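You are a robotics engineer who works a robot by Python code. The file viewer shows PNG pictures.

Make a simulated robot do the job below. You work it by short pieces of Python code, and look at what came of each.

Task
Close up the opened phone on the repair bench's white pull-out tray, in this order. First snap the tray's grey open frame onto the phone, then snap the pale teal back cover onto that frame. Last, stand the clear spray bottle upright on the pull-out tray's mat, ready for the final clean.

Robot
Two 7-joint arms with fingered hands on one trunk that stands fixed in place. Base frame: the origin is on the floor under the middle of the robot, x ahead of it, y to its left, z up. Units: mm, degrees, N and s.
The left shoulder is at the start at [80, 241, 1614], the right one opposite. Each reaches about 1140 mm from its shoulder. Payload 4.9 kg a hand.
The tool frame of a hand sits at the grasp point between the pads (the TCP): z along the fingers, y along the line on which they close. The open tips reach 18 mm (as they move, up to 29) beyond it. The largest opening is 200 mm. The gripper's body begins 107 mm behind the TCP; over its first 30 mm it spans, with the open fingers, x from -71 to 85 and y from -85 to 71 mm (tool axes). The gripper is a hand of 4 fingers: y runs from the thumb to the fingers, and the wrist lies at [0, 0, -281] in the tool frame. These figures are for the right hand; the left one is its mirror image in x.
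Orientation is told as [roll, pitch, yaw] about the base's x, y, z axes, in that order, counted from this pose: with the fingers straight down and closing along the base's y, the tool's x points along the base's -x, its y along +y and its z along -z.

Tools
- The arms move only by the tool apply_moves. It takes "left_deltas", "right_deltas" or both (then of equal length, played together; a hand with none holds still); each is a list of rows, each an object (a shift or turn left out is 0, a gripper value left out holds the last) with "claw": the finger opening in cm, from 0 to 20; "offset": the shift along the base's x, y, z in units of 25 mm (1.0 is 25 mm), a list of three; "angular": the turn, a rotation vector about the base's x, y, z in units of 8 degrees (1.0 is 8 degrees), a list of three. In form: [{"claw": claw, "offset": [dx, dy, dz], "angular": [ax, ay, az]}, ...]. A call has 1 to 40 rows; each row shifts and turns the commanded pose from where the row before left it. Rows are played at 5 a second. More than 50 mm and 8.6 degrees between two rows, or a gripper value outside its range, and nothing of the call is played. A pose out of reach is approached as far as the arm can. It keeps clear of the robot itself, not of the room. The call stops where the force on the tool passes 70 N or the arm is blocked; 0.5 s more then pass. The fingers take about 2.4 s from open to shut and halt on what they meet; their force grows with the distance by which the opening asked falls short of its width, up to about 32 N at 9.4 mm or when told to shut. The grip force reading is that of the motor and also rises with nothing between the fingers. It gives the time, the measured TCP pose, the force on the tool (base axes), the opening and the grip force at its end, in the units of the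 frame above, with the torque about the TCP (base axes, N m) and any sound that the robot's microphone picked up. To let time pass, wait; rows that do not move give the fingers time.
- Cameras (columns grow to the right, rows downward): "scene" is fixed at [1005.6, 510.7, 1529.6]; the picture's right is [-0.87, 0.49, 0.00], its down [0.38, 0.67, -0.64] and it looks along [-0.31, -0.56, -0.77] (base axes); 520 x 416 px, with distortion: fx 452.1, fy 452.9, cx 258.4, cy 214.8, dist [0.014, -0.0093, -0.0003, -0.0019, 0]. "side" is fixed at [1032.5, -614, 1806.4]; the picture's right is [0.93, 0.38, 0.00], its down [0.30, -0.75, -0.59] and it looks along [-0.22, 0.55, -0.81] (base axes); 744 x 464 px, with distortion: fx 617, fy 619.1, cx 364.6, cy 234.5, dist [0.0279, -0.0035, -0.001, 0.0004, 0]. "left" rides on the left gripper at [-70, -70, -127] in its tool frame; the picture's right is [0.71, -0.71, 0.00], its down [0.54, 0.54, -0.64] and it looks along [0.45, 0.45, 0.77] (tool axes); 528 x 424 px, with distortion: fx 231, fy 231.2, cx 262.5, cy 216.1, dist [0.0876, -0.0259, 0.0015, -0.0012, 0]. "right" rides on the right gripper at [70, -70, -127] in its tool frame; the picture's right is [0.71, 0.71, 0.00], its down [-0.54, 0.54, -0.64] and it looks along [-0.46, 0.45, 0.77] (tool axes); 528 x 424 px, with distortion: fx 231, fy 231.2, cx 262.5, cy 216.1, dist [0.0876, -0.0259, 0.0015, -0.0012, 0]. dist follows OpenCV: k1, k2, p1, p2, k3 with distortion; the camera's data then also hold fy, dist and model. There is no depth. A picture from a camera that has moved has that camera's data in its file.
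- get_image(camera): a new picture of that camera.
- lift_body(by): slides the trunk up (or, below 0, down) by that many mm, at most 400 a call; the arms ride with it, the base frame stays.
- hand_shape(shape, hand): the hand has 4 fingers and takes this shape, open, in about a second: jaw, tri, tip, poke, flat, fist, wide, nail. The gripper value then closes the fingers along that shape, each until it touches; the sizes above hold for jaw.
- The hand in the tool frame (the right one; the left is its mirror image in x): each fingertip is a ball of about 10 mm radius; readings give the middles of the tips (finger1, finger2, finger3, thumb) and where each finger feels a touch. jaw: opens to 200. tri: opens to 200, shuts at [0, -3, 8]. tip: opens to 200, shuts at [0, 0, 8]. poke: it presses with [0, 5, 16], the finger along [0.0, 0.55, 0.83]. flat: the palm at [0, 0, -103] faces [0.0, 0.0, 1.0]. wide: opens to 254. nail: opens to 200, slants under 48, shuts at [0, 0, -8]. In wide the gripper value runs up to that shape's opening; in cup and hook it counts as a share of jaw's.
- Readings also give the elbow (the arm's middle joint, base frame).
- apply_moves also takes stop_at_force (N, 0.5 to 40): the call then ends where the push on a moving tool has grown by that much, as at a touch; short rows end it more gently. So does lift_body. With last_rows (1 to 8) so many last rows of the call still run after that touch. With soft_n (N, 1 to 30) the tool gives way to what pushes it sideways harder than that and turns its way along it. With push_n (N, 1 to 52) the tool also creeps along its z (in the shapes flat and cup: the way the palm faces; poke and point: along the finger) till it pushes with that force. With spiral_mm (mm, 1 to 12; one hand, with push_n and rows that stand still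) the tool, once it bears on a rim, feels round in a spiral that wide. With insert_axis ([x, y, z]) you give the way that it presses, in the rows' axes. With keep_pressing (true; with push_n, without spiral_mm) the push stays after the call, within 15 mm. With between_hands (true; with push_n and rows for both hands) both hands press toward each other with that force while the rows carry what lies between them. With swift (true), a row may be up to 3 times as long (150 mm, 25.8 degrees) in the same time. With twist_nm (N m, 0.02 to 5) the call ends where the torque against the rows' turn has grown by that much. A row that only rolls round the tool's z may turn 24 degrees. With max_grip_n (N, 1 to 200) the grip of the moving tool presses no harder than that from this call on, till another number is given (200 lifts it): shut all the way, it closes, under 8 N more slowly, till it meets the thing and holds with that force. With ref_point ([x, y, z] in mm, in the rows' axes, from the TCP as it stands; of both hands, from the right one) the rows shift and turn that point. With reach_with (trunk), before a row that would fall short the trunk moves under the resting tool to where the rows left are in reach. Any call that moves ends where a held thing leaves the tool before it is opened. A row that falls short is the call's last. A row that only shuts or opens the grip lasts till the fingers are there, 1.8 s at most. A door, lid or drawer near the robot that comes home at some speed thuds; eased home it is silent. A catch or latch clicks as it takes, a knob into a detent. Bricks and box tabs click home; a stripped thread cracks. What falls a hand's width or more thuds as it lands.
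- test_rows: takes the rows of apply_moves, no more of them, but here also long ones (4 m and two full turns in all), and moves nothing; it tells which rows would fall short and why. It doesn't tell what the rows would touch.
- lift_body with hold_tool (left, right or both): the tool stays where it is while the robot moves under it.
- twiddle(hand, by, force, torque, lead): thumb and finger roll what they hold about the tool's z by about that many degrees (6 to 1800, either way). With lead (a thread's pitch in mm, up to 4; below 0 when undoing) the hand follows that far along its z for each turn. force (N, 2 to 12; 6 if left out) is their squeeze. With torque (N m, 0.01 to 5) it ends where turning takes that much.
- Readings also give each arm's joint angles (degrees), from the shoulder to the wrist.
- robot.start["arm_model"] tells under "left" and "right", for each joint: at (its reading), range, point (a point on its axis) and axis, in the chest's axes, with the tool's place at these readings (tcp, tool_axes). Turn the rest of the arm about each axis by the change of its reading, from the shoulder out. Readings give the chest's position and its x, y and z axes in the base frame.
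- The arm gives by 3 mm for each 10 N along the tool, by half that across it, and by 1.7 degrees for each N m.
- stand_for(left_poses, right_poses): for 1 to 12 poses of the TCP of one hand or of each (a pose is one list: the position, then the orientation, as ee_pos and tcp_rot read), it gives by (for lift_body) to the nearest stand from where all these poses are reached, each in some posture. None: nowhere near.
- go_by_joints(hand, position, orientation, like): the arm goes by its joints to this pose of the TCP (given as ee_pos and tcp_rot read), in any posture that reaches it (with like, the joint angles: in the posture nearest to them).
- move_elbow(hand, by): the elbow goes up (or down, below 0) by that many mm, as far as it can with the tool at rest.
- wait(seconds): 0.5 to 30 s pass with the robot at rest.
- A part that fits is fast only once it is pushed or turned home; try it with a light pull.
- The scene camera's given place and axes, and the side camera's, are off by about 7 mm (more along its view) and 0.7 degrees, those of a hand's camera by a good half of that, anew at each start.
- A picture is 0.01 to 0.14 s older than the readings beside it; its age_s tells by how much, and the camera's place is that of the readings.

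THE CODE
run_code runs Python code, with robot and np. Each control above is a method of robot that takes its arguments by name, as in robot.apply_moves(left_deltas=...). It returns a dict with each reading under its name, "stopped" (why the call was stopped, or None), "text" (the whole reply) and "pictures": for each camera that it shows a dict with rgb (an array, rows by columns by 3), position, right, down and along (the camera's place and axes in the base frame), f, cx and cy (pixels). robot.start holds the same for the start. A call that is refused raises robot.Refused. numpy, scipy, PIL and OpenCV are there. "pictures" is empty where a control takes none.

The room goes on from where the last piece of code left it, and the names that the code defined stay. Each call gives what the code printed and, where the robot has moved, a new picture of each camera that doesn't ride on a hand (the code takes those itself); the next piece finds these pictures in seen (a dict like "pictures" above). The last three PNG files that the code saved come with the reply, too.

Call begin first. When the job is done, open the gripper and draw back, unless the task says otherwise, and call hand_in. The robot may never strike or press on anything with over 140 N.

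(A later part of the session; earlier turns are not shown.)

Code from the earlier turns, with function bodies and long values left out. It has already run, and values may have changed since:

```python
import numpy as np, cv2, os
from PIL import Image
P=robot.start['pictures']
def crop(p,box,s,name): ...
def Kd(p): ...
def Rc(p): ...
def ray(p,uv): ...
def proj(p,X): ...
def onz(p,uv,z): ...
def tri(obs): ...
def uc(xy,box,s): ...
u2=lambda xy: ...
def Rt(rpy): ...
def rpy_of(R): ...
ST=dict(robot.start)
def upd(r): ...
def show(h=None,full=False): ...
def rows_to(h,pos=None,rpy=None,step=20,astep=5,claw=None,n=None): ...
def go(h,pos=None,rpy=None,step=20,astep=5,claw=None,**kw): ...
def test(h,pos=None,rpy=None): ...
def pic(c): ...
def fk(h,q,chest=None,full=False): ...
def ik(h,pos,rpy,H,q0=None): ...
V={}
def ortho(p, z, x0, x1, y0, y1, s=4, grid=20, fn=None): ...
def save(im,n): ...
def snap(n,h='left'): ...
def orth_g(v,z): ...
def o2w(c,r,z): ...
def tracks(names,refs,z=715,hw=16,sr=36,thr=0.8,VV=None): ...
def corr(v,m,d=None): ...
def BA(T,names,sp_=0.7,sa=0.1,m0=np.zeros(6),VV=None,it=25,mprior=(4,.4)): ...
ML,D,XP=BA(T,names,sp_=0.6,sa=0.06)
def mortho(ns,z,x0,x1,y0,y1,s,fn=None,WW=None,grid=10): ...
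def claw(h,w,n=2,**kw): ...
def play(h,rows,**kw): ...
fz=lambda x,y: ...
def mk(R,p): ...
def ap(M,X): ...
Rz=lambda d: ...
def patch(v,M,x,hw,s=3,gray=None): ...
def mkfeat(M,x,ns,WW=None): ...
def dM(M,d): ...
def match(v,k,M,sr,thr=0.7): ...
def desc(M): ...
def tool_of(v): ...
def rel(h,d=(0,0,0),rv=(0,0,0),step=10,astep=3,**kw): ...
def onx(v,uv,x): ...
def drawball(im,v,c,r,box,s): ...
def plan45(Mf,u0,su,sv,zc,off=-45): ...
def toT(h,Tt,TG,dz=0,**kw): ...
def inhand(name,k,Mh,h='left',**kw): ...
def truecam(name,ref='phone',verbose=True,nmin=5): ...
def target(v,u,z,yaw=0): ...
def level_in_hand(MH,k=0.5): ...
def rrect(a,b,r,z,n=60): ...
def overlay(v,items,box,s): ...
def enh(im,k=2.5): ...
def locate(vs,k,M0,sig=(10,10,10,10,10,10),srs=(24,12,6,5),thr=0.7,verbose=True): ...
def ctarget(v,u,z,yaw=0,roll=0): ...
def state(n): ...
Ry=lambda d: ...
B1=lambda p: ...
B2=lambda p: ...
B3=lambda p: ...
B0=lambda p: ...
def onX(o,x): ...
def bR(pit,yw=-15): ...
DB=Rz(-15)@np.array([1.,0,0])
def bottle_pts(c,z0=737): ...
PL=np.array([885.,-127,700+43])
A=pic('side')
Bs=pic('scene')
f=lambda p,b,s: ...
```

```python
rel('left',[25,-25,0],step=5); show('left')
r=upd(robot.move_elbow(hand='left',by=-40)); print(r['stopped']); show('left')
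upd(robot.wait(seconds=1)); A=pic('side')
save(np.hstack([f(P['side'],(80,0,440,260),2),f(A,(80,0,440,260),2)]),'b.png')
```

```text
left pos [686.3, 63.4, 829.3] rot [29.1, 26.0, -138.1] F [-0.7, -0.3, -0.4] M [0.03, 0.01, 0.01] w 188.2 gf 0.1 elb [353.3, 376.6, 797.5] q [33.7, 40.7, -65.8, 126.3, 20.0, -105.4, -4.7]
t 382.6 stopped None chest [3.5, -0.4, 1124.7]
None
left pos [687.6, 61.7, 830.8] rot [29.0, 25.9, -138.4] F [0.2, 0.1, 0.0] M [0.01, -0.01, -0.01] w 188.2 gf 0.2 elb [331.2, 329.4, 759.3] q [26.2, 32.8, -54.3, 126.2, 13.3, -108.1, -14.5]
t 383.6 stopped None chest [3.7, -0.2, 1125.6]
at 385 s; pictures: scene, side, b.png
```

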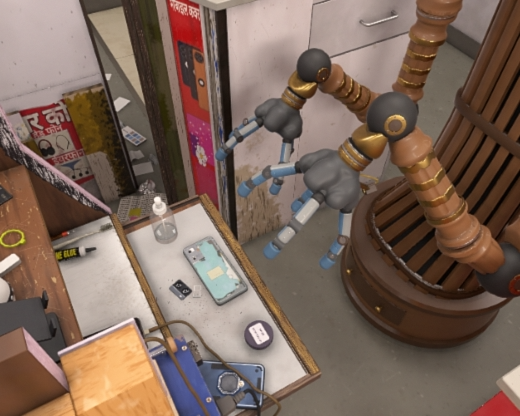

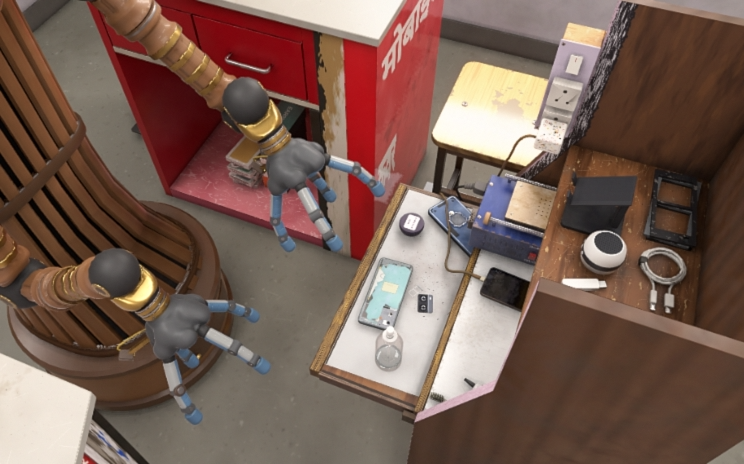

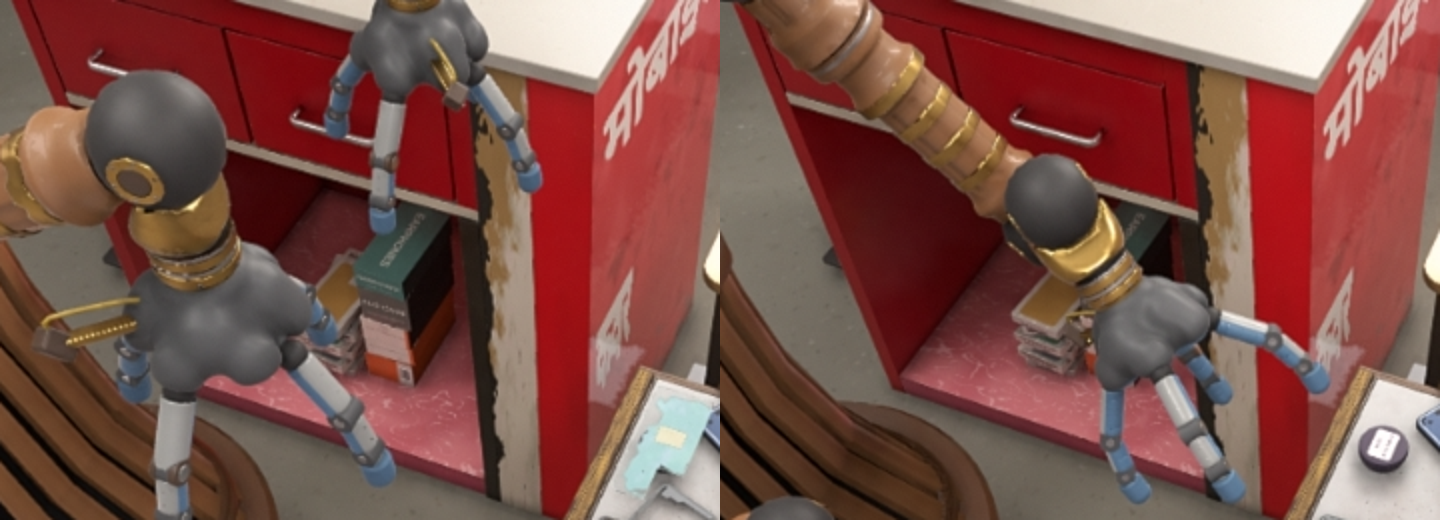

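Request:
hand_in()

```text
Handed in.
```

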